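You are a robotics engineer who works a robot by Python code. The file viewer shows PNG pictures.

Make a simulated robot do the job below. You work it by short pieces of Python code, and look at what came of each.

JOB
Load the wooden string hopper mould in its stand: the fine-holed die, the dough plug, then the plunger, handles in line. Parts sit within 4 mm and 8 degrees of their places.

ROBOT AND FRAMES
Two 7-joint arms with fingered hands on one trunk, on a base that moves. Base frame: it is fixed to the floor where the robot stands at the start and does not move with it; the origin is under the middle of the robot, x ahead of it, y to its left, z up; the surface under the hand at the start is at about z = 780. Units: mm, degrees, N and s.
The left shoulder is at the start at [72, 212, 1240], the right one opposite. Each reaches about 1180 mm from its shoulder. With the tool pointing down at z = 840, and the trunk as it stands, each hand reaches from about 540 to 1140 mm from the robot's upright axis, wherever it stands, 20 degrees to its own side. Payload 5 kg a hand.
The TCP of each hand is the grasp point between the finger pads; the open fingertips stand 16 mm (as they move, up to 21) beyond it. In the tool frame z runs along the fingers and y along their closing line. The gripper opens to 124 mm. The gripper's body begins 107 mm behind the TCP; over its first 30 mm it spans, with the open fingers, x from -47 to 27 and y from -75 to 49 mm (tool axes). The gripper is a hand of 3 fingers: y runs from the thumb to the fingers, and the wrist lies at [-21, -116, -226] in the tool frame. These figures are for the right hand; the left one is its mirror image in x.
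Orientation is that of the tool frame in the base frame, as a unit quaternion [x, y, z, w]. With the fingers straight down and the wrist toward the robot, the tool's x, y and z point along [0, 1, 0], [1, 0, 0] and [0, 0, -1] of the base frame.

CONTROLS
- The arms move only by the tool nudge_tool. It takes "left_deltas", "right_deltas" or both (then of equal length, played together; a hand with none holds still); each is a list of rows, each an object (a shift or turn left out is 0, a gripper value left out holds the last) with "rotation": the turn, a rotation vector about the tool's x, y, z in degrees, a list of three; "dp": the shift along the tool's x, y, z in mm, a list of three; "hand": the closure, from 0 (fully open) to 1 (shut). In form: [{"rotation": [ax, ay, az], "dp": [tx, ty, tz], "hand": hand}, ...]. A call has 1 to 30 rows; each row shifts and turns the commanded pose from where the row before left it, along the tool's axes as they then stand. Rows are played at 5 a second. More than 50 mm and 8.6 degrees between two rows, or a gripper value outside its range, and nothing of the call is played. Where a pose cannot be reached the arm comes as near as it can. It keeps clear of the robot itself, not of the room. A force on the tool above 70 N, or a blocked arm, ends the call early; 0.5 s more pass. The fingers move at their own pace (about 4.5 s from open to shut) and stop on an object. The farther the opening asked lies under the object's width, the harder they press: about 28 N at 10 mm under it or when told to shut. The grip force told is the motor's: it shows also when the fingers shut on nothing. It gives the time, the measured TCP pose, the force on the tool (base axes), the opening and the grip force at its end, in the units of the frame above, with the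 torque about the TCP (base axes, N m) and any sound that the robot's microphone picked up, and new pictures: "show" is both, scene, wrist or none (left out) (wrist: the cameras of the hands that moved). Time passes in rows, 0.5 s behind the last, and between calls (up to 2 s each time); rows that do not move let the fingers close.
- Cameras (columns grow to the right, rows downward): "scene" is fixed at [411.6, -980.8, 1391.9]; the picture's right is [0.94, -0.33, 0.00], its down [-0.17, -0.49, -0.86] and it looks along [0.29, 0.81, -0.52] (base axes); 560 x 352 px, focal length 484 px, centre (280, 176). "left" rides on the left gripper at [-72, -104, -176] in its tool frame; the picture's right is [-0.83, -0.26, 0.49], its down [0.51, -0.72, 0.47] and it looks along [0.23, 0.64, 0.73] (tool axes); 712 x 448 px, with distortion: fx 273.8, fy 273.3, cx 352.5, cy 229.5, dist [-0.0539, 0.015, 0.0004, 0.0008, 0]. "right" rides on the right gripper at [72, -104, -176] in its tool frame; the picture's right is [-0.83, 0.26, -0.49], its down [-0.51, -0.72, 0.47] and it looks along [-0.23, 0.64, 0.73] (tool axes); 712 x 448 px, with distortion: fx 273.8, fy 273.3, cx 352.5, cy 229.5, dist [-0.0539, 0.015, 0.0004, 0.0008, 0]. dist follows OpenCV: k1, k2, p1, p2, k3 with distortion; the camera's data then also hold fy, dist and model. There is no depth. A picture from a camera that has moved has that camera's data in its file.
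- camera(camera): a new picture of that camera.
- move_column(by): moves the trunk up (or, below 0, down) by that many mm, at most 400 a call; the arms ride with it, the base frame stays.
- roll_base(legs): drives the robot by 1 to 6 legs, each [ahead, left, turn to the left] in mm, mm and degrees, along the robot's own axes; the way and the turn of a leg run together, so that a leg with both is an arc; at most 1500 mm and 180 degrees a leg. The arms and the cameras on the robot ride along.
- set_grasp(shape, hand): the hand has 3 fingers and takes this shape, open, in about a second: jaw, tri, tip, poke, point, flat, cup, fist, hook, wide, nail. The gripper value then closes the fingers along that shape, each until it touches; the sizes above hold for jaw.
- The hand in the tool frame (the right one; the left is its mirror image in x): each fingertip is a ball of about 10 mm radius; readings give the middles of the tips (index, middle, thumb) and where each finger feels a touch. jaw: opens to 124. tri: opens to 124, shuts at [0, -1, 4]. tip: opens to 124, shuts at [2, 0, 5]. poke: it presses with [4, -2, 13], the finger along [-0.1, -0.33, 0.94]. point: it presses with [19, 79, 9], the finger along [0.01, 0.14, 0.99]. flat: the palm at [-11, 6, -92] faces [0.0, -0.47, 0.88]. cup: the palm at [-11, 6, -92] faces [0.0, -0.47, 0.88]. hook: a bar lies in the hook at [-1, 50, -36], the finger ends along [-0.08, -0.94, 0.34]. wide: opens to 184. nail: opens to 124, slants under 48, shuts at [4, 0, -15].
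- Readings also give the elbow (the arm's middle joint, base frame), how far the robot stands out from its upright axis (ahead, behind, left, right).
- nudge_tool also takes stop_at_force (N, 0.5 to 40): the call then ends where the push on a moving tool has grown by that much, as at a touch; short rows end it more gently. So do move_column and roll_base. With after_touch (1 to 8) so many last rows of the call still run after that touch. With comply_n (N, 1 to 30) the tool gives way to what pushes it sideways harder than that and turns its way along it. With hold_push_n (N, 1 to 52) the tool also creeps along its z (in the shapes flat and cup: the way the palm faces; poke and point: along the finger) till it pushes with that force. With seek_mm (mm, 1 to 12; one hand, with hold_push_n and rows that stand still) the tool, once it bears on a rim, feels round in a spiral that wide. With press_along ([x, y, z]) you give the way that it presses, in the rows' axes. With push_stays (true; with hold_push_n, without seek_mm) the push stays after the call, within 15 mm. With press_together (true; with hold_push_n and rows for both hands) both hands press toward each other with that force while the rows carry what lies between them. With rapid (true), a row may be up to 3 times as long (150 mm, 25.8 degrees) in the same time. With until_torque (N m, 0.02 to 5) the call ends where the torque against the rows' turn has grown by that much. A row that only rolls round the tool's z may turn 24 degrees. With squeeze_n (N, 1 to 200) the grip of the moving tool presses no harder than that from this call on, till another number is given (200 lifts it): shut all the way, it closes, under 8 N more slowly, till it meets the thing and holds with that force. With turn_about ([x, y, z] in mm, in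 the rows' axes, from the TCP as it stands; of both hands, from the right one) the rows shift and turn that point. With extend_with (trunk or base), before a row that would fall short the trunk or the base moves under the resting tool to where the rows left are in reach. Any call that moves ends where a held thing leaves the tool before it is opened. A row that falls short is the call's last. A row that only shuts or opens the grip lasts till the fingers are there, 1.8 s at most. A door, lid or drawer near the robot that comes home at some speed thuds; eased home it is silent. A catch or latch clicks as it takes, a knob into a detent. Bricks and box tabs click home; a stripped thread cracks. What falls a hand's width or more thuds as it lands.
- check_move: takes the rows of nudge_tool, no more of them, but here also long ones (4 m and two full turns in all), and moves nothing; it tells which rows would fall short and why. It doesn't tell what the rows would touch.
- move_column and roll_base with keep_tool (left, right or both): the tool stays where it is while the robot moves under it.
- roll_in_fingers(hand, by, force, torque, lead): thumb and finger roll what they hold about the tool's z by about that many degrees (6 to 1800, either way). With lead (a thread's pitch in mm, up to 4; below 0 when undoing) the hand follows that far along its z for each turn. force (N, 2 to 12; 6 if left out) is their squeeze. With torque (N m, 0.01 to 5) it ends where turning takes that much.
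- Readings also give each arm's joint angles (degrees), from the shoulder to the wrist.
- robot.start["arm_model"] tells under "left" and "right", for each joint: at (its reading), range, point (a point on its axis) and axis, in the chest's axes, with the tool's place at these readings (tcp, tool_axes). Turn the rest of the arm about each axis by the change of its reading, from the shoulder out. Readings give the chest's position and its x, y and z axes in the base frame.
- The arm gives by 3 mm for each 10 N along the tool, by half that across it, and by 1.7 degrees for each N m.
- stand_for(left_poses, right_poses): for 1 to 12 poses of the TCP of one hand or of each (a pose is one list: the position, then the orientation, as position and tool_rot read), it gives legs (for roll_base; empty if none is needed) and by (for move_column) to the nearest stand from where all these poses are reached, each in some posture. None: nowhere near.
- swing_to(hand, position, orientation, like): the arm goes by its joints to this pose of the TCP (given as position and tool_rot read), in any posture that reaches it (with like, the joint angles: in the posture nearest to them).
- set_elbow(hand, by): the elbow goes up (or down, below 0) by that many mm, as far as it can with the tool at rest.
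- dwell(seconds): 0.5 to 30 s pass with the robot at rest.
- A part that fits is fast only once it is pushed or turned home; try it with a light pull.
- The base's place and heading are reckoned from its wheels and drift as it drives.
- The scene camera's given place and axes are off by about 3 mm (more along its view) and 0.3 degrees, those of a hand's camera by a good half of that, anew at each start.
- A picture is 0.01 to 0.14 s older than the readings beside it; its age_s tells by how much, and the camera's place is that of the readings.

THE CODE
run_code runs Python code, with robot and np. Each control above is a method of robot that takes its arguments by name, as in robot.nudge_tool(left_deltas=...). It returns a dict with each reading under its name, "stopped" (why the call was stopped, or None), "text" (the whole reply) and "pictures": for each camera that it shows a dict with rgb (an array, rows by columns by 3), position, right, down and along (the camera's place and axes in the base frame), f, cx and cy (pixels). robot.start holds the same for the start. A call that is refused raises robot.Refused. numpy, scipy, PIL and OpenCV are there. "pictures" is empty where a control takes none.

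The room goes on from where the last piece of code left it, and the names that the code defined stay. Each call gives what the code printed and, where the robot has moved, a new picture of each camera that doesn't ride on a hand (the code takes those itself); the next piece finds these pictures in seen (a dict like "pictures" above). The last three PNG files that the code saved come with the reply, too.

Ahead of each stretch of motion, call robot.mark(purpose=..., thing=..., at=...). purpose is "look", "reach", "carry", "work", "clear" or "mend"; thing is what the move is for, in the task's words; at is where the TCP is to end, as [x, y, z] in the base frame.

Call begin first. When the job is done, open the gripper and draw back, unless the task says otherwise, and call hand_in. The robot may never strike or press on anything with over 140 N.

Request:
begin()

```text
The code runs in /workdir/runs/start0.
t: 0.0
left_position: [741.1, 309.6, 1049.9]
left_tool_rot: [0.707, 0.707, -0.001, 0.0]
left_contact_force: [-0.2, -0.4, -0.6]
left_ft_torque: [-0.04, 0.01, -0.01]
left_grip_width: 123.5
left_grip_force: 0.1
left_shape: jaw
left_fingertips: [[-9.3, 71.1, 4.0], [15.8, 70.7, 4.7], [-0.1, -72.2, 2.5]]
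left_joint angles: [66.6, 33.4, -10.1, 113.2, 34.9, -106.2, 21.5]
left_elbow: [358.7, 471.3, 951.7]
right_position: [580.4, -378.9, 1104.8]
right_tool_rot: [0.707, 0.707, 0.0, 0.0]
right_contact_force: [-0.3, -0.3, -0.7]
right_ft_torque: [-0.02, 0.01, -0.03]
right_grip_width: 123.8
right_grip_force: 0.0
right_shape: jaw
right_fingertips: [[9.0, 71.1, 3.9], [-16.6, 72.3, 5.9], [-0.2, -71.9, 2.1]]
right_joint angles: [20.4, 103.6, 12.9, 131.4, 75.7, -60.0, 52.0]
right_elbow: [122.8, -675.9, 1356.7]
trunk travel left (down, up): [-435.0, 129.0]
robot x, y, heading: [-1.9, -3.0, 0.0]
stands out: [837.0, 260.0, 560.0, 766.0]
chest position: [54.5, -0.3, 1248.0]
chest axes: [[0.8903, 0.0, -0.4553], [0.0, 1.0, 0.0], [0.4553, 0.0, 0.8903]]
at 0 s; pictures: scene
```

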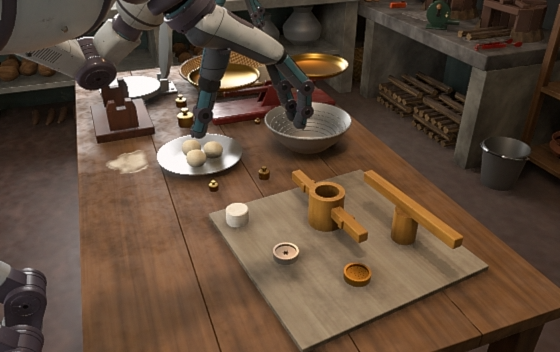

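```python
from PIL import Image
import cv2, json
print(robot.start.keys())
print(robot.start['text'])
def save(p,name,scale=1,crop=None):
    im=Image.fromarray(p['rgb'])
    if crop: im=im.crop(crop)
    if scale!=1: im=im.resize((int(im.width*scale),int(im.height*scale)),Image.LANCZOS)
    im.save(name)
S0=robot.camera(camera='scene')['pictures']['scene']
R0=robot.camera(camera='right')['pictures']['right']
L0=robot.camera(camera='left')['pictures']['left']
for p in (S0,R0,L0): print({k:v for k,v in p.items() if k!='rgb'})
save(S0,'s.png',4,(190,140,500,352));save(R0,'r.png',2);save(L0,'l.png',2)
print(robot.start['arm_model'])
```

```text
dict_keys(['stopped', 'text', 't', 'left_position', 'left_tool_rot', 'left_contact_force', 'left_ft_torque', 'left_grip_width', 'left_grip_force', 'left_shape', 'left_fingertips', 'left_joint angles', 'left_elbow', 'right_position', 'right_tool_rot', 'right_contact_force', 'right_ft_torque', 'right_grip_width', 'right_grip_force', 'right_shape', 'right_fingertips', 'right_joint angles', 'right_elbow', 'trunk travel left (down, up)', 'robot x, y, heading', 'stands out', 'chest position', 'chest axes', 'pictures', 'arm_model'])
t: 0.0
left_position: [741.1, 309.6, 1049.9]
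left_tool_rot: [0.707, 0.707, -0.001, 0.0]
left_contact_force: [-0.2, -0.4, -0.6]
left_ft_torque: [-0.04, 0.01, -0.01]
left_grip_width: 123.5
left_grip_force: 0.1
left_shape: jaw
left_fingertips: [[-9.3, 71.1, 4.0], [15.8, 70.7, 4.7], [-0.1, -72.2, 2.5]]
left_joint angles: [66.6, 33.4, -10.1, 113.2, 34.9, -106.2, 21.5]
left_elbow: [358.7, 471.3, 951.7]
right_position: [580.4, -378.9, 1104.8]
right_tool_rot: [0.707, 0.707, 0.0, 0.0]
right_contact_force: [-0.3, -0.3, -0.7]
right_ft_torque: [-0.02, 0.01, -0.03]
right_grip_width: 123.8
right_grip_force: 0.0
right_shape: jaw
right_fingertips: [[9.0, 71.1, 3.9], [-16.6, 72.3, 5.9], [-0.2, -71.9, 2.1]]
right_joint angles: [20.4, 103.6, 12.9, 131.4, 75.7, -60.0, 52.0]
right_elbow: [122.8, -675.9, 1356.7]
trunk travel left (down, up): [-435.0, 129.0]
robot x, y, heading: [-1.9, -3.0, 0.0]
stands out: [837.0, 260.0, 560.0, 766.0]
chest position: [54.5, -0.3, 1248.0]
chest axes: [[0.8903, 0.0, -0.4553], [0.0, 1.0, 0.0], [0.4553, 0.0, 0.8903]]
{'position': array([ 411.6, -980.8, 1391.9]), 'right': array([ 0.9428, -0.3333,  0.    ]), 'down': array([-0.1723, -0.4874, -0.856 ]), 'along': array([ 0.2853,  0.8071, -0.5169]), 'f': 483.6, 'cx': 280.0, 'cy': 176.0, 'age_s': 0.121}
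{'position': array([ 477.1, -306.4, 1281. ]), 'right': array([ 0.2605, -0.8302,  0.493 ]), 'down': array([-0.7221, -0.5065, -0.4712]), 'along': array([ 0.6409, -0.2332, -0.7314]), 'f': 273.8, 'cx': 352.5, 'cy': 229.5, 'fy': 273.3, 'dist': array([-0.0539,  0.015 ,  0.0004,  0.0008,  0.    ]), 'model': 'radial', 'age_s': 0.103}
{'position': array([ 635.3,  237. , 1224. ]), 'right': array([-0.2624, -0.8308, -0.4909]), 'down': array([-0.7215,  0.5068, -0.4719]), 'along': array([ 0.6408,  0.2305, -0.7324]), 'f': 273.8, 'cx': 352.5, 'cy': 229.5, 'fy': 273.3, 'dist': array([-0.0539,  0.015 ,  0.0004,  0.0008,  0.    ]), 'model': 'radial', 'age_s': 0.113}
{'left': {'at': [66.61, 33.38, -10.1, 113.16, 34.86, -106.22, 21.47], 'range': [[-66.0, 170.0], [-23.0, 147.0], [-147.0, 147.0], [2.0, 144.0], [-164.0, 164.0], [-115.0, 115.0], [-172.0, 172.0]], 'point': [[20.0, 127.9, 0.0], [20.0, 211.7, 0.0], [130.0, 290.7, -47.6], [403.8, 469.7, -127.5], [455.6, 436.2, 4.6], [497.5, 330.7, 282.6], [546.9, 330.7, 258.6]], 'axis': [[0.0, -1.0, 0.0], [0.397, 0.0, 0.9178], [-0.7664, -0.5502, 0.3315], [0.4275, -0.8221, -0.3761], [-0.1394, 0.3511, -0.9259], [-0.1597, -0.9308, -0.3289], [-0.8995, -0.0001, 0.437]], 'slides': [False, False, False, False, False, False, False], 'tcp': [703.3, 309.4, 134.6], 'tool_axes': [[-0.0003, 1.0, -0.0004], [0.8903, 0.0004, 0.4554], [0.4554, -0.0002, -0.8903]]}, 'right': {'at': [20.4, 103.63, 12.85, 131.36, 75.66, -59.96, 51.97], 'range': [[-66.0, 170.0], [-23.0, 147.0], [-147.0, 147.0], [2.0, 144.0], [-164.0, 164.0], [-115.0, 115.0], [-172.0, 172.0]], 'point': [[20.0, -128.0, 0.0], [20.0, -211.7, 0.0], [8.2, -351.2, 31.7], [10.8, -674.8, 125.1], [125.1, -603.4, 180.9], [330.4, -398.8, 259.3], [379.8, -398.8, 235.3]], 'axis': [[0.0, -1.0, 0.0], [-0.9373, 0.0, -0.3486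], [-0.0821, -0.9719, 0.2208], [-0.5388, 0.2297, 0.8105], [0.6836, 0.6815, 0.2613], [0.3435, -0.6163, 0.7086], [0.8997, -0.0005, -0.4366]], 'slides': [False, False, False, False, False, False, False], 'tcp': [536.2, -377.6, 111.4], 'tool_axes': [[0.0006, 1.0, 0.0001], [0.8901, -0.0006, 0.4558], [0.4558, -0.0002, -0.8901]]}}
at 0 s; pictures: s.png, r.png, l.png
```

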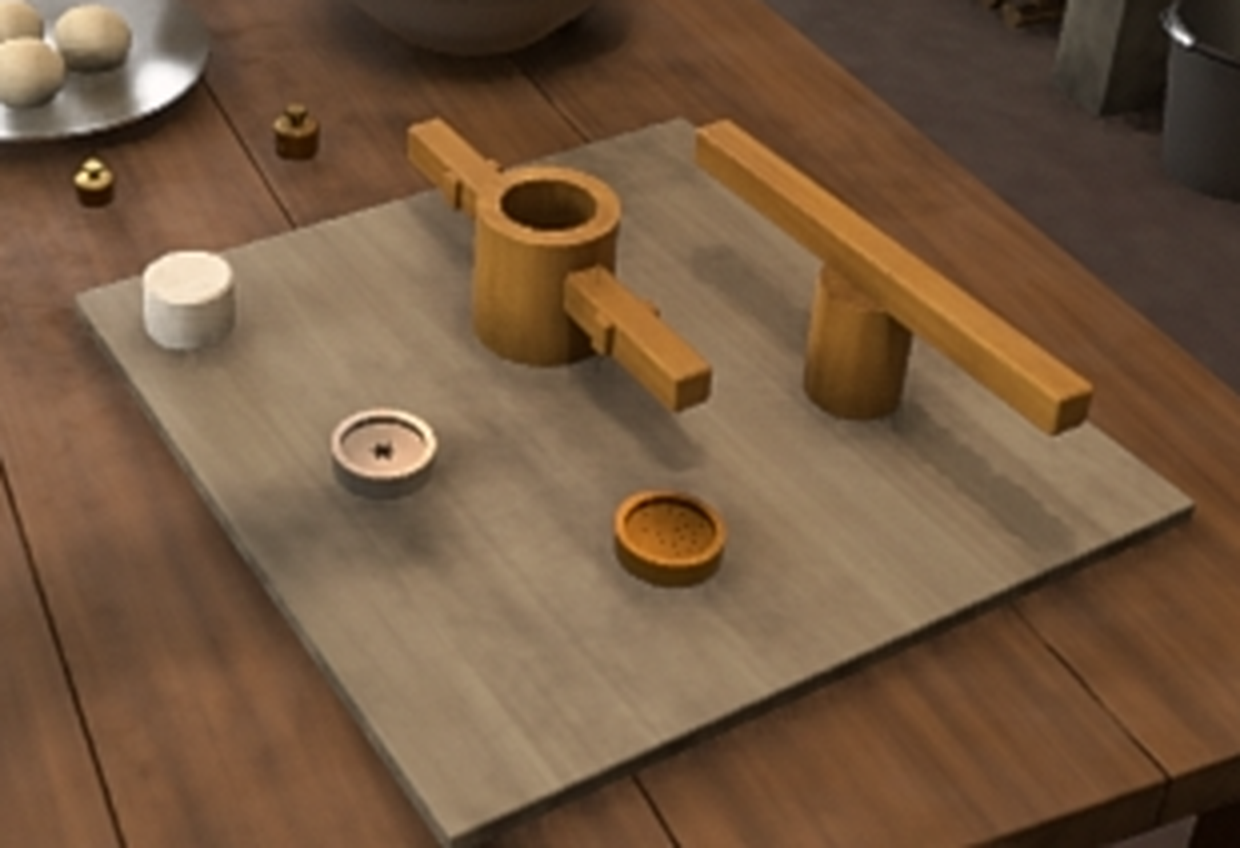

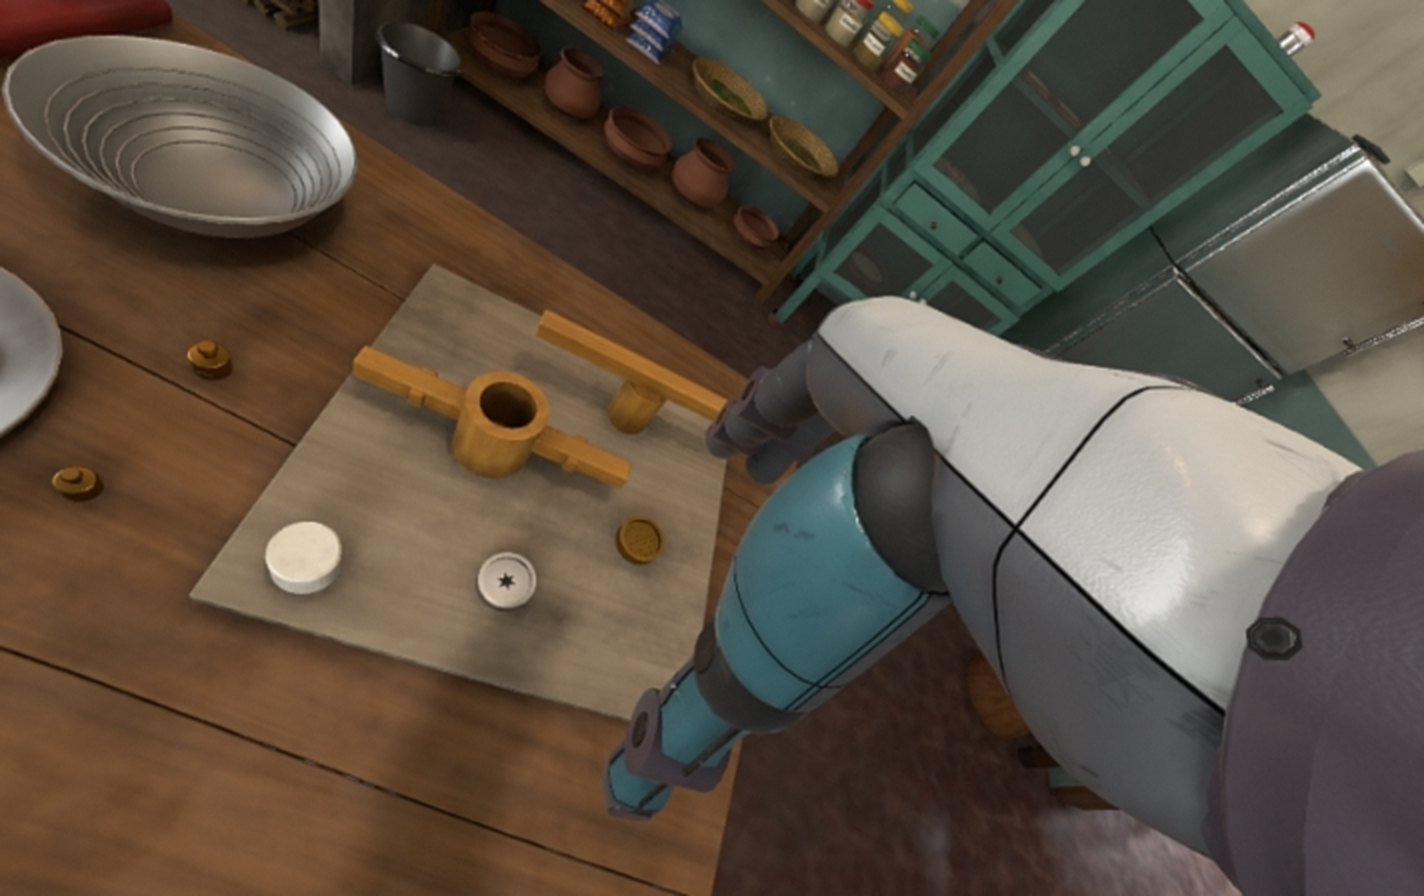

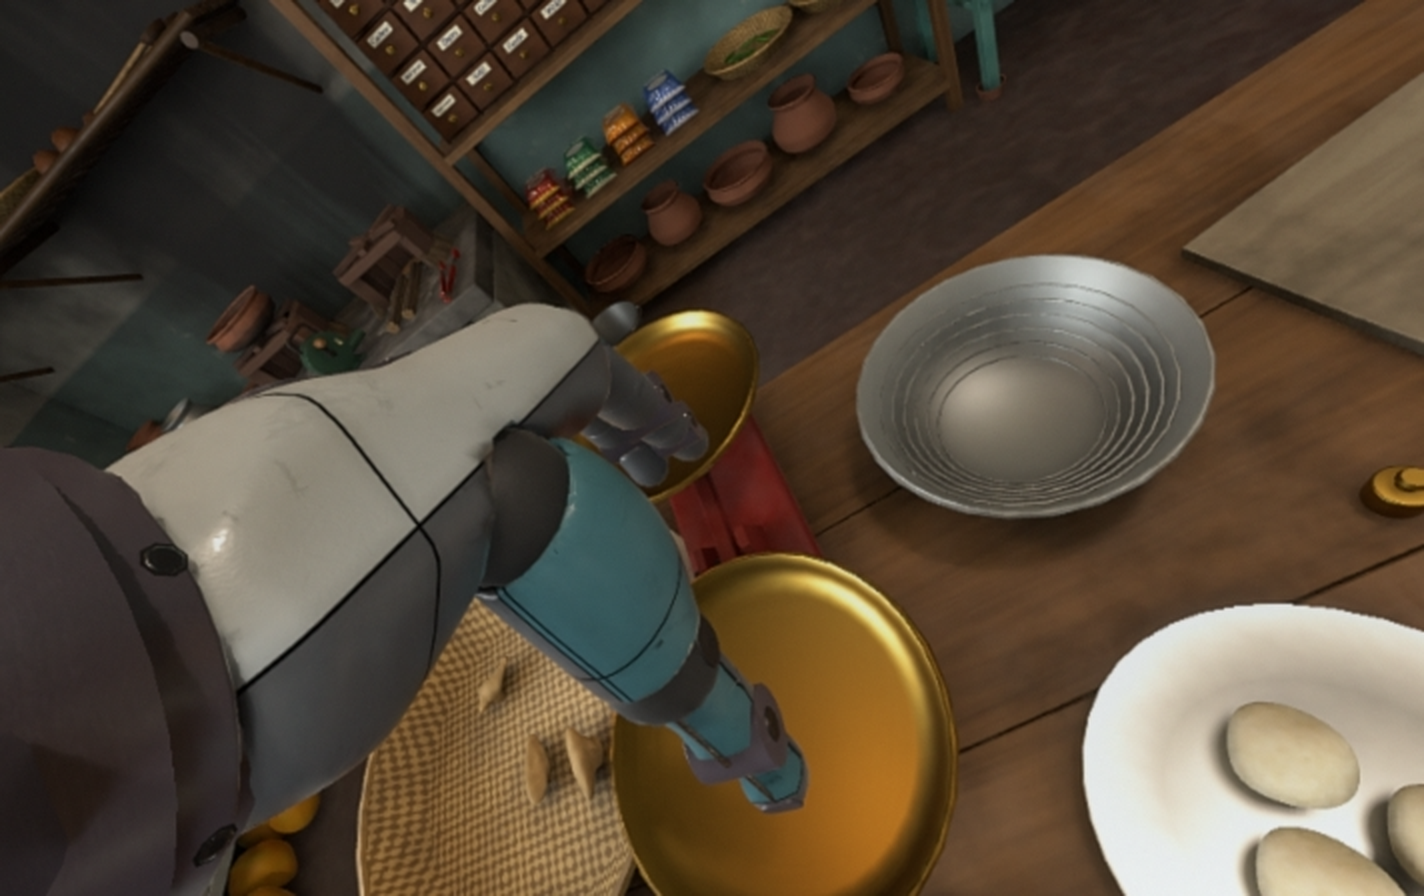

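```python
save(S0,'s.png',6,(60,40,260,190));save(S0,'s2.png',2.5);save(R0,'r.png',6,(160,140,380,310))
```

```text
at 0 s; pictures: s.png, s2.png, r.png
```

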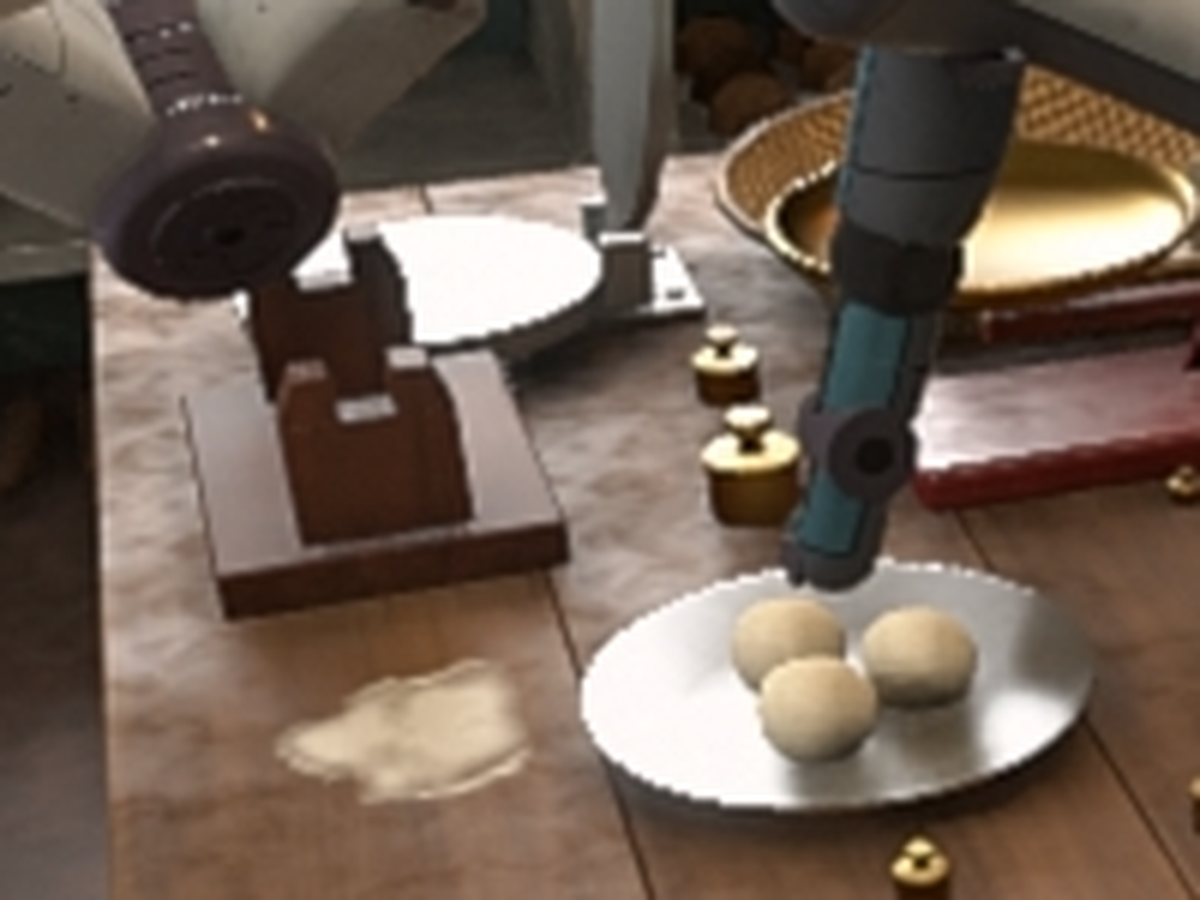

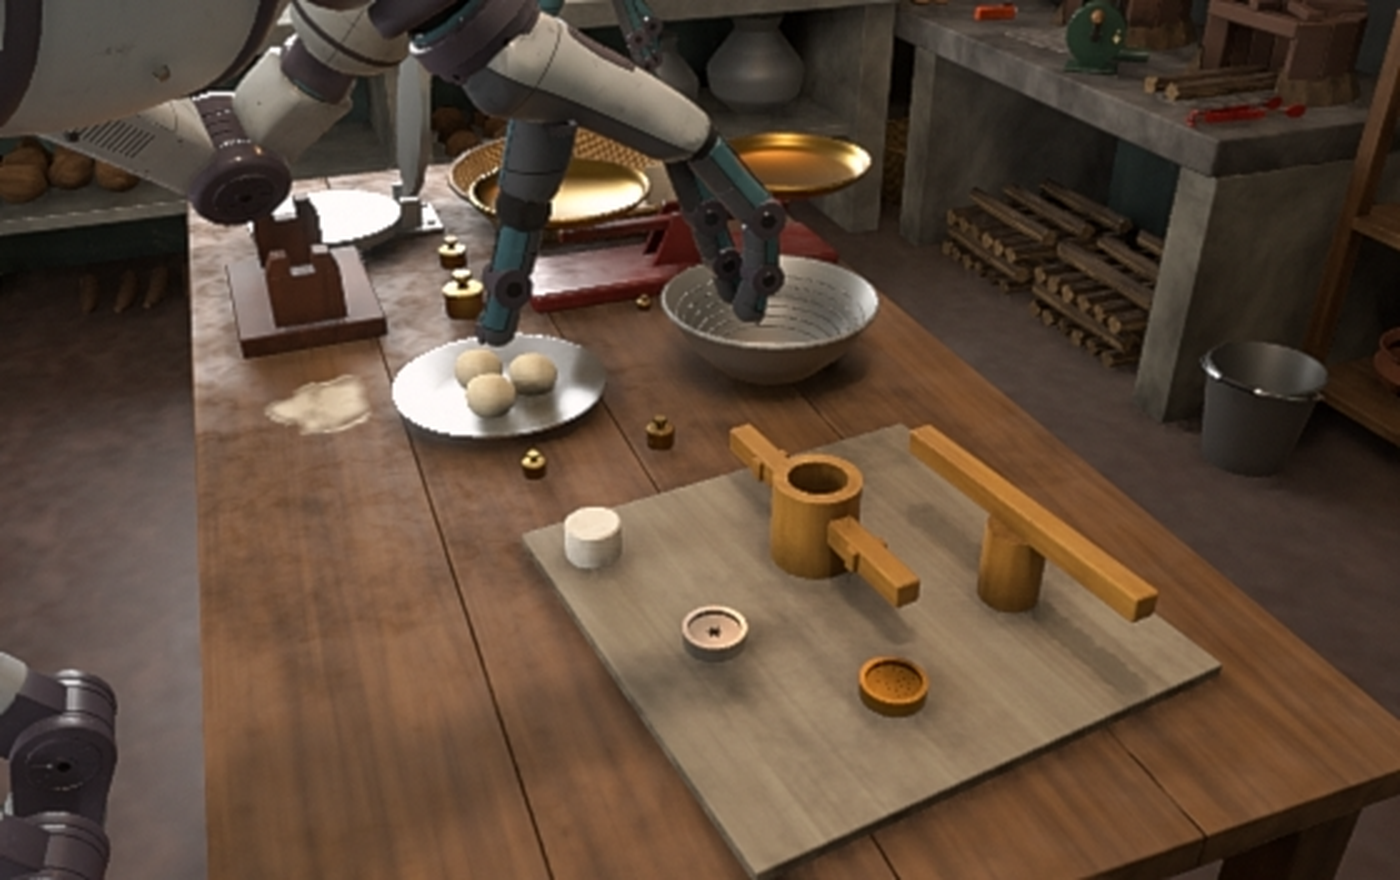

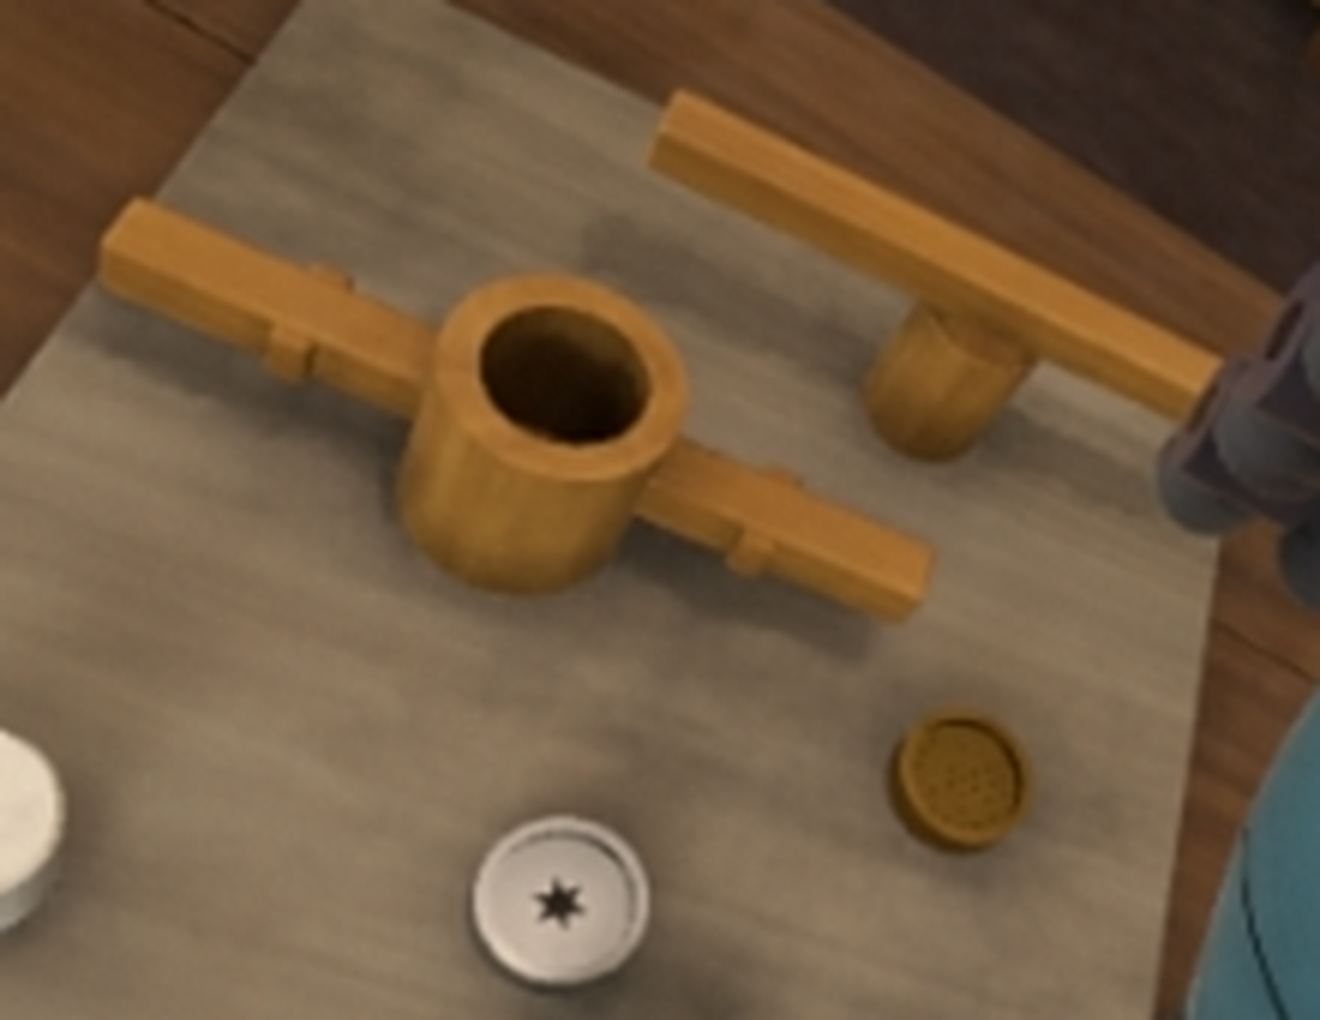

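```python
from scipy.spatial.transform import Rotation as Rot
from scipy.optimize import least_squares
np.set_printoptions(precision=1,suppress=True)
def KD(p):
    K=np.array([[p['f'],0,p['cx']],[0,p.get('fy',p['f']),p['cy']],[0,0,1.]])
    return K,np.array(p.get('dist',np.zeros(5)),float)
def CR(p):
    M=np.array([p['right'],p['down'],p['along']],float).T
    u,s,vt=np.linalg.svd(M); return u@vt
def ray(p,uv):
    K,D=KD(p)
    n=cv2.undistortPointsIter(np.array([[uv]],float),K,D,None,None,(3,50,1e-9))[0,0]
    d=CR(p)@np.array([n[0],n[1],1]); return d/np.linalg.norm(d)
def onz(p,uv,z):
    d=ray(p,uv);o=np.array(p['position']);return o+d*(z-o[2])/d[2]
def proj(p,X):
    X=np.atleast_2d(np.array(X,float));K,D=KD(p)
    c=(X-p['position'])@CR(p)
    return cv2.projectPoints(c,np.zeros(3),np.zeros(3),K,D)[0][:,0]
def tri(*obs):
    A=np.zeros((3,3));b=np.zeros(3)
    for p,uv in obs:
        d=ray(p,uv);M=np.eye(3)-np.outer(d,d);A+=M;b+=M@p['position']
    X=np.linalg.solve(A,b)
    return X,[np.round(proj(p,X)[0]-uv,1) for p,uv in obs]
s=lambda x,y:(190+x/4,140+y/4)
r=lambda x,y:(160+x/6,140+y/6)
r2=lambda x,y:(x/2,y/2)
for n,a,b in [('mould top',s(548,205),r(563,375)),('die',s(670,528),r(962,776)),('star',s(384,445),r(562,897)),('plug',s(189,277),r2(304,551)),
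 ('mat c1',s(77,297),r2(191,595)),('mat c2',s(683,118),r2(434,264)),
 ('mould h far-left',s(408,127),r(103,240)),('mould h far-right',s(440,119),r(138,198)),('mould h near-left',s(676,378),r(915,595)),('mould h near-right',s(711,368),r(935,548)),
 ('pl far-left',s(696,130),r(657,132)),('pl far-right',s(728,120),r(680,90))]:
    print(n,*tri((S0,a),(R0,b)))
s6=lambda x,y:(60+x/6,40+y/6)
for n,a in [('base front-left bot',s6(226,618)),('base front-right bot',s6(568,562))]:
    print(n,onz(S0,a,780))
for z in (795,800,805):
  for n,a in [('base front-left top',s6(219,577)),('base front-right top',s6(565,520)),('bl',s6(183,397)),('br',s6(492,350)),('up l',s6(303,545)),('up r',s6(472,517))]:
    print(n,onz(S0,a,z))
```

```text
mould top [ 770.3 -249.8  869.1] [array([ 0.5, -0.4]), array([-0.4,  0.7])]
die [ 754.5 -421.8  807.8] [array([ 0.4, -0.3]), array([-0.2,  0.3])]
star [ 655.9 -326.3  807.1] [array([ 0.6, -0.3]), array([-0.4,  0.6])]
plug [ 599.7 -188.8  824.1] [array([ 0.3, -0.1]), array([-0.3,  0.4])]
mat c1 [ 549.3 -142.2  792. ] [array([ 0.2, -0.1]), array([-0.3,  0.3])]
mat c2 [938.9 -84.4 795.2] [array([ 0.4, -0.4]), array([-0.3,  0.6])]
mould h far-left [ 743.1 -126.9  851.3] [array([ 0.7, -0.5]), array([-0.7,  1. ])]
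mould h far-right [ 762.2 -124.4  850.8] [array([ 0.4, -0.3]), array([-0.4,  0.6])]
mould h near-left [ 778.5 -374.4  850.3] [array([ 0.6, -0.5]), array([-0.4,  0.6])]
mould h near-right [ 797.2 -373.5  851.1] [array([ 0.9, -0.7]), array([-0.5,  0.9])]
pl far-left [ 861.3 -230.1  883.2] [array([ 0.3, -0.3]), array([-0.2,  0.4])]
pl far-right [ 881.4 -227.7  884.3] [array([ 0.4, -0.5]), array([-0.3,  0.6])]
base front-left bot [333.6 308.3 780. ]
base front-right bot [489.2 315.2 780. ]
base front-left top [333.7 321.1 795. ]
base front-right top [491.6 330.1 795. ]
bl [321.7 549.  795. ]
br [480.7 561.5 795. ]
up l [371.9 343.4 795. ]
up r [449.9 348.4 795. ]
base front-left top [334.4 310.2 800. ]
base front-right top [490.9 319.2 800. ]
bl [322.4 536.2 800. ]
br [480.1 548.6 800. ]
up l [372.2 332.3 800. ]
up r [449.6 337.3 800. ]
base front-left top [335.  299.3 805. ]
base front-right top [490.2 308.2 805. ]
bl [323.2 523.4 805. ]
br [479.6 535.7 805. ]
up l [372.6 321.2 805. ]
up r [449.3 326.2 805. ]
at 0 s; pictures: none, as the robot has not moved
```

```python
R_DOWN=np.array([[0,1,0],[1,0,0],[0,0,-1.]]).T
def Rz(yaw): return Rot.from_euler('z',yaw,degrees=True).as_matrix()@R_DOWN
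def pose(p,yaw): return [float(v) for v in p]+[float(v) for v in Rot.from_matrix(Rz(yaw)).as_quat()]
P=[pose((770,-250,850),8),pose((754,-422,805),0),pose((600,-189,815),0),pose((885,-352,875),6),pose((406,428,880),3),pose((406,428,1020),3)]
for h in ('right','left'):
    r_=robot.stand_for(**{h+'_poses':P}); print(h,r_['text'])
    for p in P:
        r_=robot.stand_for(**{h+'_poses':[p]}); print('  ',h,p[:3],r_['text'])
s25=lambda x,y:(x/2.5,y/2.5)
print('table edge',onz(S0,s25(207,870),780),onz(S0,s25(188,210),780),onz(S0,s25(1395,770),780))
print('press hinge',onz(S0,s6(625,310),790))
for y in (650,700): 
    d=ray(S0,s25(415,55)); print(S0['position']+d*(y-S0['position'][1])/d[1])
print('plate',onz(S0,s25(498,385),795),'weights',onz(S0,s6(750,510),780),onz(S0,s6(727,395),780))
print('pan',tri((S0,s25(560,187)),(L0,(392,375))))
```

```text
right legs: [[0.0, 75.0, 0.0], [0.0, 0.0, 15.0]]
by: 0.0
   right [770.0, -250.0, 850.0] legs: []
by: 0.0
   right [754.0, -422.0, 805.0] legs: []
by: 0.0
   right [600.0, -189.0, 815.0] legs: []
by: 0.0
   right [885.0, -352.0, 875.0] legs: []
by: 0.0
   right [406.0, 428.0, 880.0] legs: [[-75.0, 75.0, 0.0]]
by: 0.0
   right [406.0, 428.0, 1020.0] legs: []
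by: -200.0
left legs: [[75.0, -150.0, 0.0]]
by: 0.0
   left [770.0, -250.0, 850.0] legs: []
by: -100.0
   left [754.0, -422.0, 805.0] legs: [[150.0, -75.0, 0.0]]
by: 0.0
   left [600.0, -189.0, 815.0] legs: []
by: 0.0
   left [885.0, -352.0, 875.0] legs: [[150.0, -75.0, 0.0]]
by: 0.0
   left [406.0, 428.0, 880.0] legs: []
by: 100.0
   left [406.0, 428.0, 1020.0] legs: []
by: 100.0
table edge [ 292.1 -407.4  780. ] [271.3 818.1 780. ] [1047.7 -587.5  780. ]
press hinge [558.2 610.3 790. ]
[ 596.4  650.  1009.1]
[602.  700.  997.3]
plate [581.  124.3 795. ] weights [581.2 344.3 780. ] [594.9 493.  780. ]
pan (array([702.7, 346.8, 918.2]), [array([-2.1,  0.4]), array([-1.4, -6. ])])
at 0 s; pictures: scene
```

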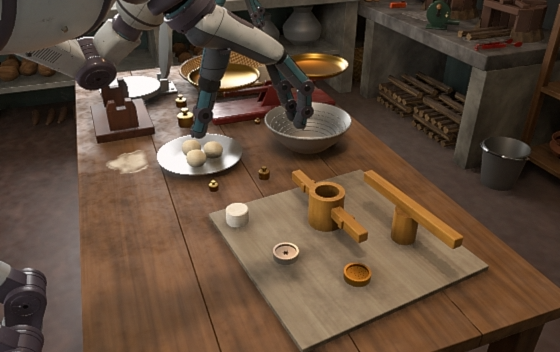

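```python
AM=robot.start['arm_model']
def fk(hand,q,chest_p,chest_R):
    m=AM[hand];R=np.eye(3);t=np.zeros(3);pts=[]
    for i in range(7):
        p=np.array(m['point'][i]);a=np.array(m['axis'][i]);a=a/np.linalg.norm(a)
        pts.append(R@p+t)
        Ri=Rot.from_rotvec(a*np.radians(q[i]-m['at'][i])).as_matrix()
        t=t+R@(p-Ri@p);R=R@Ri
    tcp=R@np.array(m['tcp'])+t;T=R@np.array(m['tool_axes']).T
    return chest_R@tcp+chest_p,chest_R@T,np.array(pts)@chest_R.T+chest_p
cp0=np.array(robot.start['chest position']);cR0=np.array(robot.start['chest axes']).T
print(fk('right',AM['right']['at'],cp0,cR0))
print(fk('left',AM['left']['at'],cp0,cR0))
def ik(hand,p,R,q0,cp,cR,w=0.02):
    rg=np.array(AM[hand]['range'])
    def f(q):
        a,b,_=fk(hand,q,cp,cR)
        return np.r_[a-p,Rot.from_matrix(b@R.T).as_rotvec()*300,w*(q-q0)]
    o=least_squares(f,np.clip(q0,rg[:,0]+1,rg[:,1]-1),bounds=(rg[:,0],rg[:,1]))
    return o.x,np.linalg.norm(o.fun[:6]),fk(hand,o.x,cp,cR)[2]
for b in [(0,0,0),(0,75,15),(-75,175,0),(-80,150,15),(-60,100,25),(-100,0,30)]:
    Rb=Rot.from_euler('z',b[2],degrees=True).as_matrix();cp=Rb@cp0+[b[0],b[1],0];cR=Rb@cR0
    q=np.array(AM['right']['at']);print(b)
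    for p,y in [((770,-250,850),8),((754,-422,805),0),((885,-352,875),6),((600,-189,815),0),((550,100,1000),3),((406,428,1020),3),((406,428,880),3)]:
        q,e,pts=ik('right',np.array(p),Rz(y),q,cp,cR);print('   ',p,q,round(e,1),'elbow',pts[3])
save(S0,'s.png',12,(80,65,170,155))
```

```text
(array([ 582.6, -377.9, 1103. ]), array([[ 0.,  1.,  0.],
       [ 1., -0., -0.],
       [-0.,  0., -1.]]), array([[  72.3, -128.3, 1238.9],
       [  72.3, -212. , 1238.9],
       [  76.2, -351.5, 1272.5],
       [ 121.1, -675.1, 1354.5],
       [ 248.2, -603.7, 1352.1],
       [ 466.7, -399.1, 1328.4],
       [ 499.8, -399.1, 1284.6]]))
(array([ 741.9,  309.1, 1047.6]), array([[-0.,  1.,  0.],
       [ 1.,  0., -0.],
       [-0.,  0., -1.]]), array([[  72.3,  127.6, 1238.9],
       [  72.3,  211.4, 1238.9],
       [ 148.6,  290.4, 1146.4],
       [ 356. ,  469.4,  950.6],
       [ 462.2,  435.9, 1044.7],
       [ 626.1,  330.4, 1273.1],
       [ 659.1,  330.4, 1229.2]]))
(0, 0, 0)
    (770, -250, 850) [-41.2 134.5  38.5 105.8  48.4 -33.1  80.1] 0.0 elbow [ 408.9 -537.8 1342.5]
    (754, -422, 805) [-40.9 122.7  31.8 100.2  46.9 -26.3  75.2] 0.0 elbow [ 337.8 -604.7 1313.3]
    (885, -352, 875) [-44.3 135.6  41.1  83.6  79.5 -25.6  45.5] 0.0 elbow [ 420.3 -530.1 1327.6]
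    (600, -189, 815) [-56.5 125.6  52.4 129.7  29.1 -62.1  98.6] 0.0 elbow [ 374.5 -584.4 1250.9]
    (550, 100, 1000) [-65.5 147.   90.  133.8  50.2 -88.1  97.1] 57.6 elbow [ 492.6 -442.5 1219.7]
    (406, 428, 1020) [-66.  147.   87.7 139.4  45.4 -62.6 107.6] 333.1 elbow [ 492.4 -442.5 1214.8]
    (406, 428, 880) [-66.  147.   74.7 137.2  35.6 -56.5 112.3] 345.2 elbow [ 491.3 -443.6 1206.8]
(0, 75, 15)
    (770, -250, 850) [ 33.1  72.1 -13.4 110.3  50.  -58.6  36.4] 0.0 elbow [ 291.2 -535.  1088.1]
    (754, -422, 805) [ 27.2  94.5 -30.8 100.1  57.7 -28.1  48. ] 0.0 elbow [ 278.2 -565.2 1258.1]
    (885, -352, 875) [ 58.3  72.1 -32.1  87.1  63.2 -54.2  19.5] 0.0 elbow [ 349.  -516.1 1113.1]
    (600, -189, 815) [ 41.9  89.  -46.1 134.6  26.4 -58.2  82.9] 0.0 elbow [ 280.1 -564.2 1211.9]
    (550, 100, 1000) [  85.3   44.7  -58.6  143.1   41.9 -115.    86. ] 0.0 elbow [ 512.6 -332.8 1064.1]
    (406, 428, 1020) [ 116.    -1.5  -88.4  117.7   59.8 -115.   123.9] 0.0 elbow [ 573.3   59.  1230.8]
    (406, 428, 880) [ 108.2   -1.6 -101.1  115.2   48.5 -107.8  127.2] 0.0 elbow [ 566.7   57.5 1158.5]
(-75, 175, 0)
    (770, -250, 850) [-40.  131.8  30.4  85.4  86.3 -16.8  36.4] 0.0 elbow [ 315.6 -381.5 1340. ]
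    (754, -422, 805) [-51.4 120.8  41.6  72.  103.1 -19.4  10. ] 0.0 elbow [ 262.8 -435.7 1265.7]
    (885, -352, 875) [-58.8 134.4  57.3  51.3 117.9 -32.4  -9.2] 0.0 elbow [ 354.2 -357.6 1245.1]
    (600, -189, 815) [-66.  108.5  67.6 115.3  40.7 -46.6  67.3] 0.0 elbow [ 179.5 -480.2 1215.4]
    (550, 100, 1000) [-52.8 134.   76.8 130.5  54.  -77.1  87.9] 0.0 elbow [ 350.7 -356.9 1293.4]
    (406, 428, 1020) [-65.  147.   90.  137.6  49.8 -76.2 102.6] 182.9 elbow [ 417.8 -267.5 1223.6]
    (406, 428, 880) [-66.  147.   74.7 135.2  37.6 -67.4 108.3] 192.9 elbow [ 416.3 -268.6 1206.8]
(-80, 150, 15)
    (770, -250, 850) [ 43.4  67.8 -15.8  93.6  57.4 -57.5  19.4] 0.0 elbow [ 241.8 -438.1 1066.5]
    (754, -422, 805) [ 28.7  73.5  -7.   80.4  68.  -45.7  10.7] 0.0 elbow [ 201.3 -467.7 1099.8]
    (885, -352, 875) [ 65.5  58.1 -19.1  64.   59.8 -61.7  -4.1] 0.0 elbow [ 331.6 -373.1 1053.7]
    (600, -189, 815) [ 43.3  90.8 -44.2 121.6  36.5 -46.9  71.6] 0.0 elbow [ 197.4 -490.8 1228.5]
    (550, 100, 1000) [  79.6   56.2  -49.5  136.9   44.  -102.1   73.4] 0.0 elbow [ 378.7 -342.6 1081.9]
    (406, 428, 1020) [ 111.    12.   -84.   123.2   53.6 -115.   112.9] 0.0 elbow [ 518.4   23.9 1191.8]
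    (406, 428, 880) [ 103.1   12.8  -95.9  120.6   40.8 -107.3  115.6] 0.0 elbow [ 506.9   13.8 1120.3]
(-60, 100, 25)
    (770, -250, 850) [ -2.8  75.6  21.4 103.2  56.9 -51.2  32.2] 0.0 elbow [ 270.7 -494.7 1130.1]
    (754, -422, 805) [-11.4  65.4  35.6  91.2  61.3 -49.1  15.9] 0.0 elbow [ 201.8 -501.5 1079.8]
    (885, -352, 875) [-28.6  96.   33.5  77.5  88.5 -32.8  15.9] 0.0 elbow [ 363.  -459.4 1253.6]
    (600, -189, 815) [-25.1  65.5  33.5 129.1  34.1 -61.   58.3] 0.0 elbow [ 170.  -516.1 1104.6]
    (550, 100, 1000) [-30.3 115.8  51.4 142.4  54.2 -80.4 103.8] 0.0 elbow [ 461.  -353.  1345.8]
    (406, 428, 1020) [-61.7 147.   90.  132.5  57.9 -96.5 117.5] 95.7 elbow [ 573.8  -92.7 1247.7]
    (406, 428, 880) [-66.  147.   76.2 130.5  45.5 -87.1 122.4] 103.7 elbow [ 572.8  -94.1 1207.7]
(-100, 0, 30)
    (770, -250, 850) [  4.6  83.9   7.5 103.3  53.4 -48.4  48. ] 0.0 elbow [ 319.8 -552.3 1182.4]
    (754, -422, 805) [-12.   66.8  33.5  95.   54.3 -50.4  29.2] 0.0 elbow [ 219.8 -577.1 1088.1]
    (885, -352, 875) [-29.2  97.7  33.2  79.1  80.8 -33.6  29.1] 0.0 elbow [ 379.  -512.7 1260.2]
    (600, -189, 815) [-24.9  78.9  27.2 128.6  30.7 -62.7  78.2] 0.0 elbow [ 269.9 -576.9 1166.8]
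    (550, 100, 1000) [-29.6 125.7  49.5 133.8  58.1 -77.9 110. ] 0.0 elbow [ 484.1 -337.9 1384.9]
    (406, 428, 1020) [-62.3 147.   90.  123.1  56.  -91.8 114. ] 116.5 elbow [ 548.3 -136.7 1243.4]
    (406, 428, 880) [-66.  147.   78.  121.4  46.7 -82.3 119.3] 124.9 elbow [ 547.4 -138.  1208.8]
at 0 s; pictures: s.png
```

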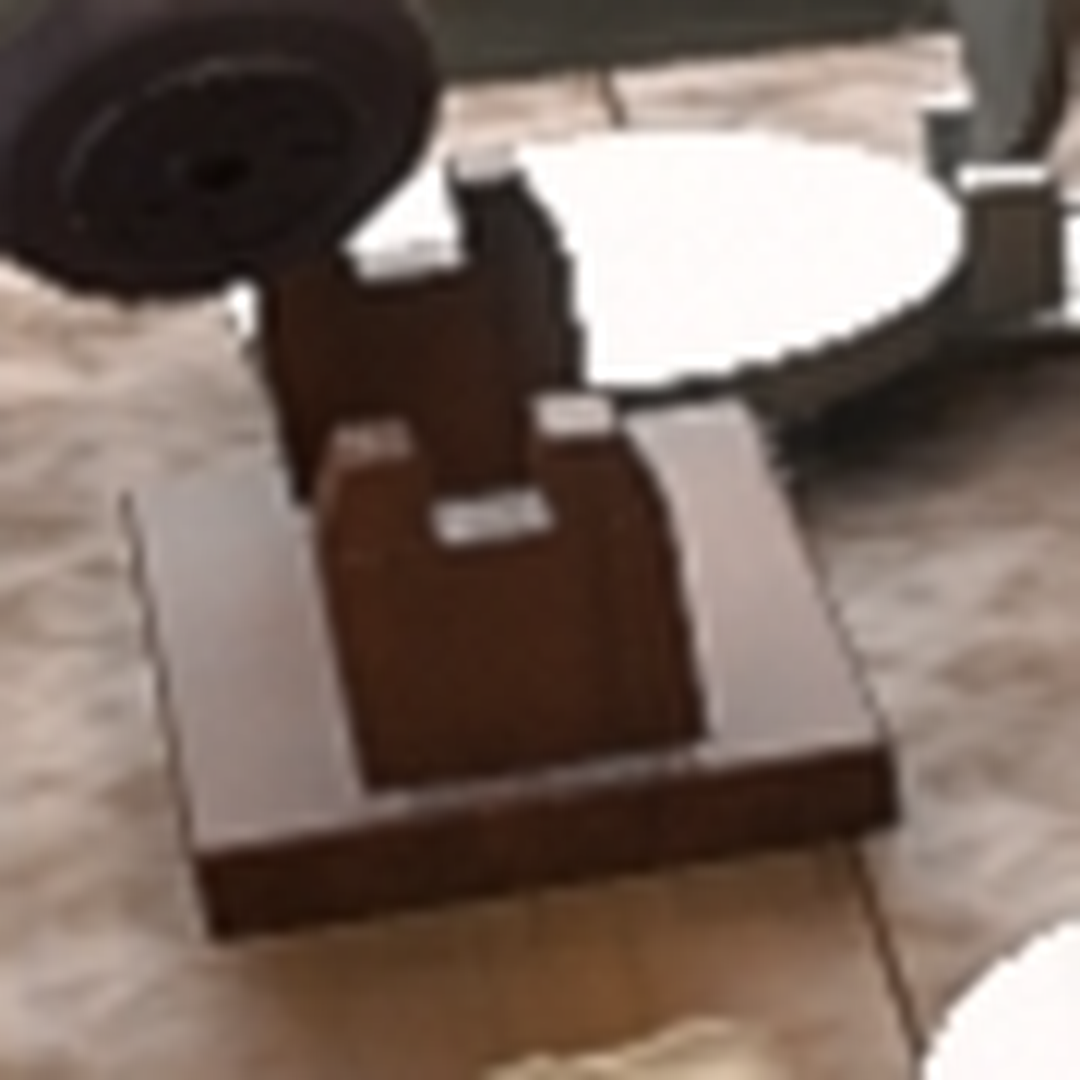

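```python
s12=lambda x,y:(80+x/12,65+y/12)
def onplane(p,uv,P0,n):
    d=ray(p,uv);o=np.array(p['position']);return o+d*((np.array(P0)-o)@n)/(d@n)
a=onz(S0,s12(365,792),800);b=onz(S0,s12(705,738),800);print(a,b)
n=np.array([-np.sin(np.radians(3.3)),np.cos(np.radians(3.3)),0])
for nm,uv in [('notch l',(440,545)),('notch r',(553,527)),('top l',(335,460)),('top l2',(413,450)),('top r',(540,435)),('top r2',(615,425))]:
    print(nm,onplane(S0,s12(*uv),(a+b)/2,n))
ST={'right':(np.array(robot.start['right_position']),Rot.from_quat(robot.start['right_tool_rot']).as_matrix())}
def rows_from(p,R,poses):
    rows=[]
    for it in poses:
        p2,R2=np.array(it[0],float),it[1]
        row={'dp':[float(v) for v in R.T@(p2-p)],'rotation':[float(v) for v in Rot.from_matrix(R.T@R2).as_rotvec(degrees=True)]}
        if len(it)>2 and it[2] is not None: row['hand']=float(it[2])
        rows.append(row);p,R=p2,R2
    return rows
def emu(b,seq):
    Rb=Rot.from_euler('z',b[2],degrees=True).as_matrix()
    ps=[(Rb.T@(np.array(p)-[b[0],b[1],0]),Rb.T@Rz(y)) for p,y in seq]
    return robot.check_move(right_deltas=rows_from(*ST['right'],ps))['text']
seqA=[((770,-250,950),8),((770,-250,850),8),((770,-250,980),8),((406,428,1000),3),((406,428,890),3),((406,428,1000),3),((885,-352,1000),6),((885,-352,875),6),((885,-352,1020),6),((406,428,1030),3)]
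for b in [(-80,150,15),(-150,100,30),(-190,50,30),(-210,20,40),(-150,60,45),(-200,60,45),(-220,0,45)]:
    print(b,emu(b,seqA))
```

```text
[372.  331.3 800. ] [449.6 334.9 800. ]
notch l [398.6 332.4 857.9]
notch r [423.8 333.9 858.2]
top l [379.7 331.3 881.9]
top l2 [396.7 332.3 881.6]
top r [424.6 333.9 880.7]
top r2 [441.3 334.9 880.5]
(-80, 150, 15) right hand would fall short: row 4, 5, 6, 7, 10 (row 4: joint 2 at its end (1 is at the shoulder); short by 152.0 mm and 1.0 degrees; another posture of the arm reaches the last pose; with extend_with the robot looks for a place from which the rows are in reach)
right fingertips at the last pose, as now bent (base frame): [[615.0, 138.0, 1026.0], [610.0, 113.0, 1025.0], [473.0, 159.0, 1028.0]]
(-150, 100, 30) every row is in reach
right fingertips at the last pose, as now bent (base frame): [[715.0, -17.0, 1026.0], [704.0, -40.0, 1025.0], [583.0, 40.0, 1028.0]]
(-190, 50, 30) every row is in reach
right fingertips at the last pose, as now bent (base frame): [[774.0, 6.0, 1026.0], [764.0, -16.0, 1025.0], [643.0, 63.0, 1028.0]]
(-210, 20, 40) every row is in reach
right fingertips at the last pose, as now bent (base frame): [[798.0, -118.0, 1026.0], [784.0, -138.0, 1025.0], [679.0, -39.0, 1028.0]]
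(-150, 60, 45) every row is in reach
right fingertips at the last pose, as now bent (base frame): [[714.0, -172.0, 1026.0], [698.0, -192.0, 1025.0], [602.0, -83.0, 1028.0]]
(-200, 60, 45) every row is in reach
right fingertips at the last pose, as now bent (base frame): [[749.0, -208.0, 1026.0], [733.0, -227.0, 1025.0], [637.0, -119.0, 1028.0]]
(-220, 0, 45) every row is in reach
right fingertips at the last pose, as now bent (base frame): [[806.0, -180.0, 1026.0], [790.0, -199.0, 1025.0], [694.0, -91.0, 1028.0]]
at 0 s; pictures: scene
```

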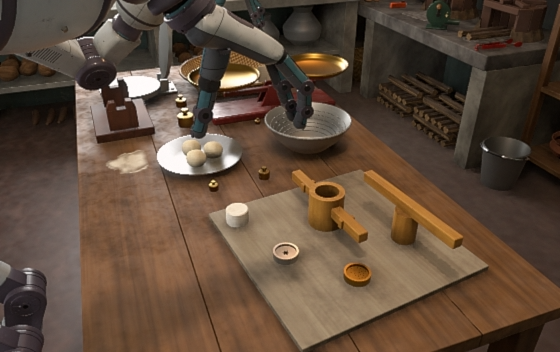

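```python
seqB=[((754,-422,805),0),((754,-422,950),0),((406,428,1060),-10),((390,440,890),-10),((406,428,1000),3),((900,-360,1000),6),((900,-360,865),6)]
ok=True
for b in [(-220,20,45),(-215,35,45)]:
    for sq in (seqA,seqB):
        t=emu(b,sq).split('\n')[0];print(b,t);ok&=t.startswith('every')
if ok:
    robot.mark(purpose='reach',thing='string hopper mould (stance that reaches both mould and stand)',at=[458,162,1105])
    o=robot.roll_base(legs=[[-180,0,0],[-30,35,45]])
    print(o['text'])
    R1=robot.camera(camera='right')['pictures']['right'];L1=robot.camera(camera='left')['pictures']['left'];S1=robot.camera(camera='scene')['pictures']['scene']
    save(R1,'r.png',2);save(L1,'l.png',2);save(S1,'s.png',2.5)
```

```text
(-220, 20, 45) every row is in reach
(-220, 20, 45) every row is in reach
(-215, 35, 45) every row is in reach
(-215, 35, 45) every row is in reach
t: 4.0
left_position: [60.6, 774.0, 1049.6]
left_tool_rot: [0.367, 0.93, 0.0, 0.0]
left_contact_force: [-0.4, 0.5, 0.8]
left_ft_torque: [-0.04, 0.01, -0.02]
left_grip_width: 123.8
left_grip_force: 0.1
left_shape: jaw
left_fingertips: [[-9.3, 71.1, 4.0], [15.8, 70.7, 4.7], [-0.1, -72.2, 2.5]]
left_joint angles: [66.6, 33.4, -10.1, 113.2, 34.9, -106.2, 21.5]
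left_elbow: [-319.2, 599.3, 952.0]
right_position: [453.1, 186.8, 1104.2]
right_tool_rot: [0.368, 0.93, 0.0, 0.001]
right_contact_force: [0.2, 0.6, 0.2]
right_ft_torque: [-0.01, 0.01, 0.0]
right_grip_width: 123.8
right_grip_force: 0.1
right_shape: jaw
right_fingertips: [[9.0, 71.1, 3.9], [-16.6, 72.3, 5.9], [-0.2, -71.9, 2.1]]
right_joint angles: [20.4, 103.6, 12.9, 131.4, 75.7, -60.0, 52.0]
right_elbow: [353.0, -357.8, 1355.0]
trunk travel left (down, up): [-435.0, 129.0]
robot x, y, heading: [-217.7, 18.4, 47.0]
stands out: [837.0, 260.0, 560.0, 766.0]
chest position: [-182.3, 60.1, 1249.0]
chest axes: [[0.608, 0.6503, -0.4555], [-0.7306, 0.6829, -0.0004], [0.3108, 0.333, 0.8902]]
at 4 s; pictures: scene, r.png, l.png, s.png
```

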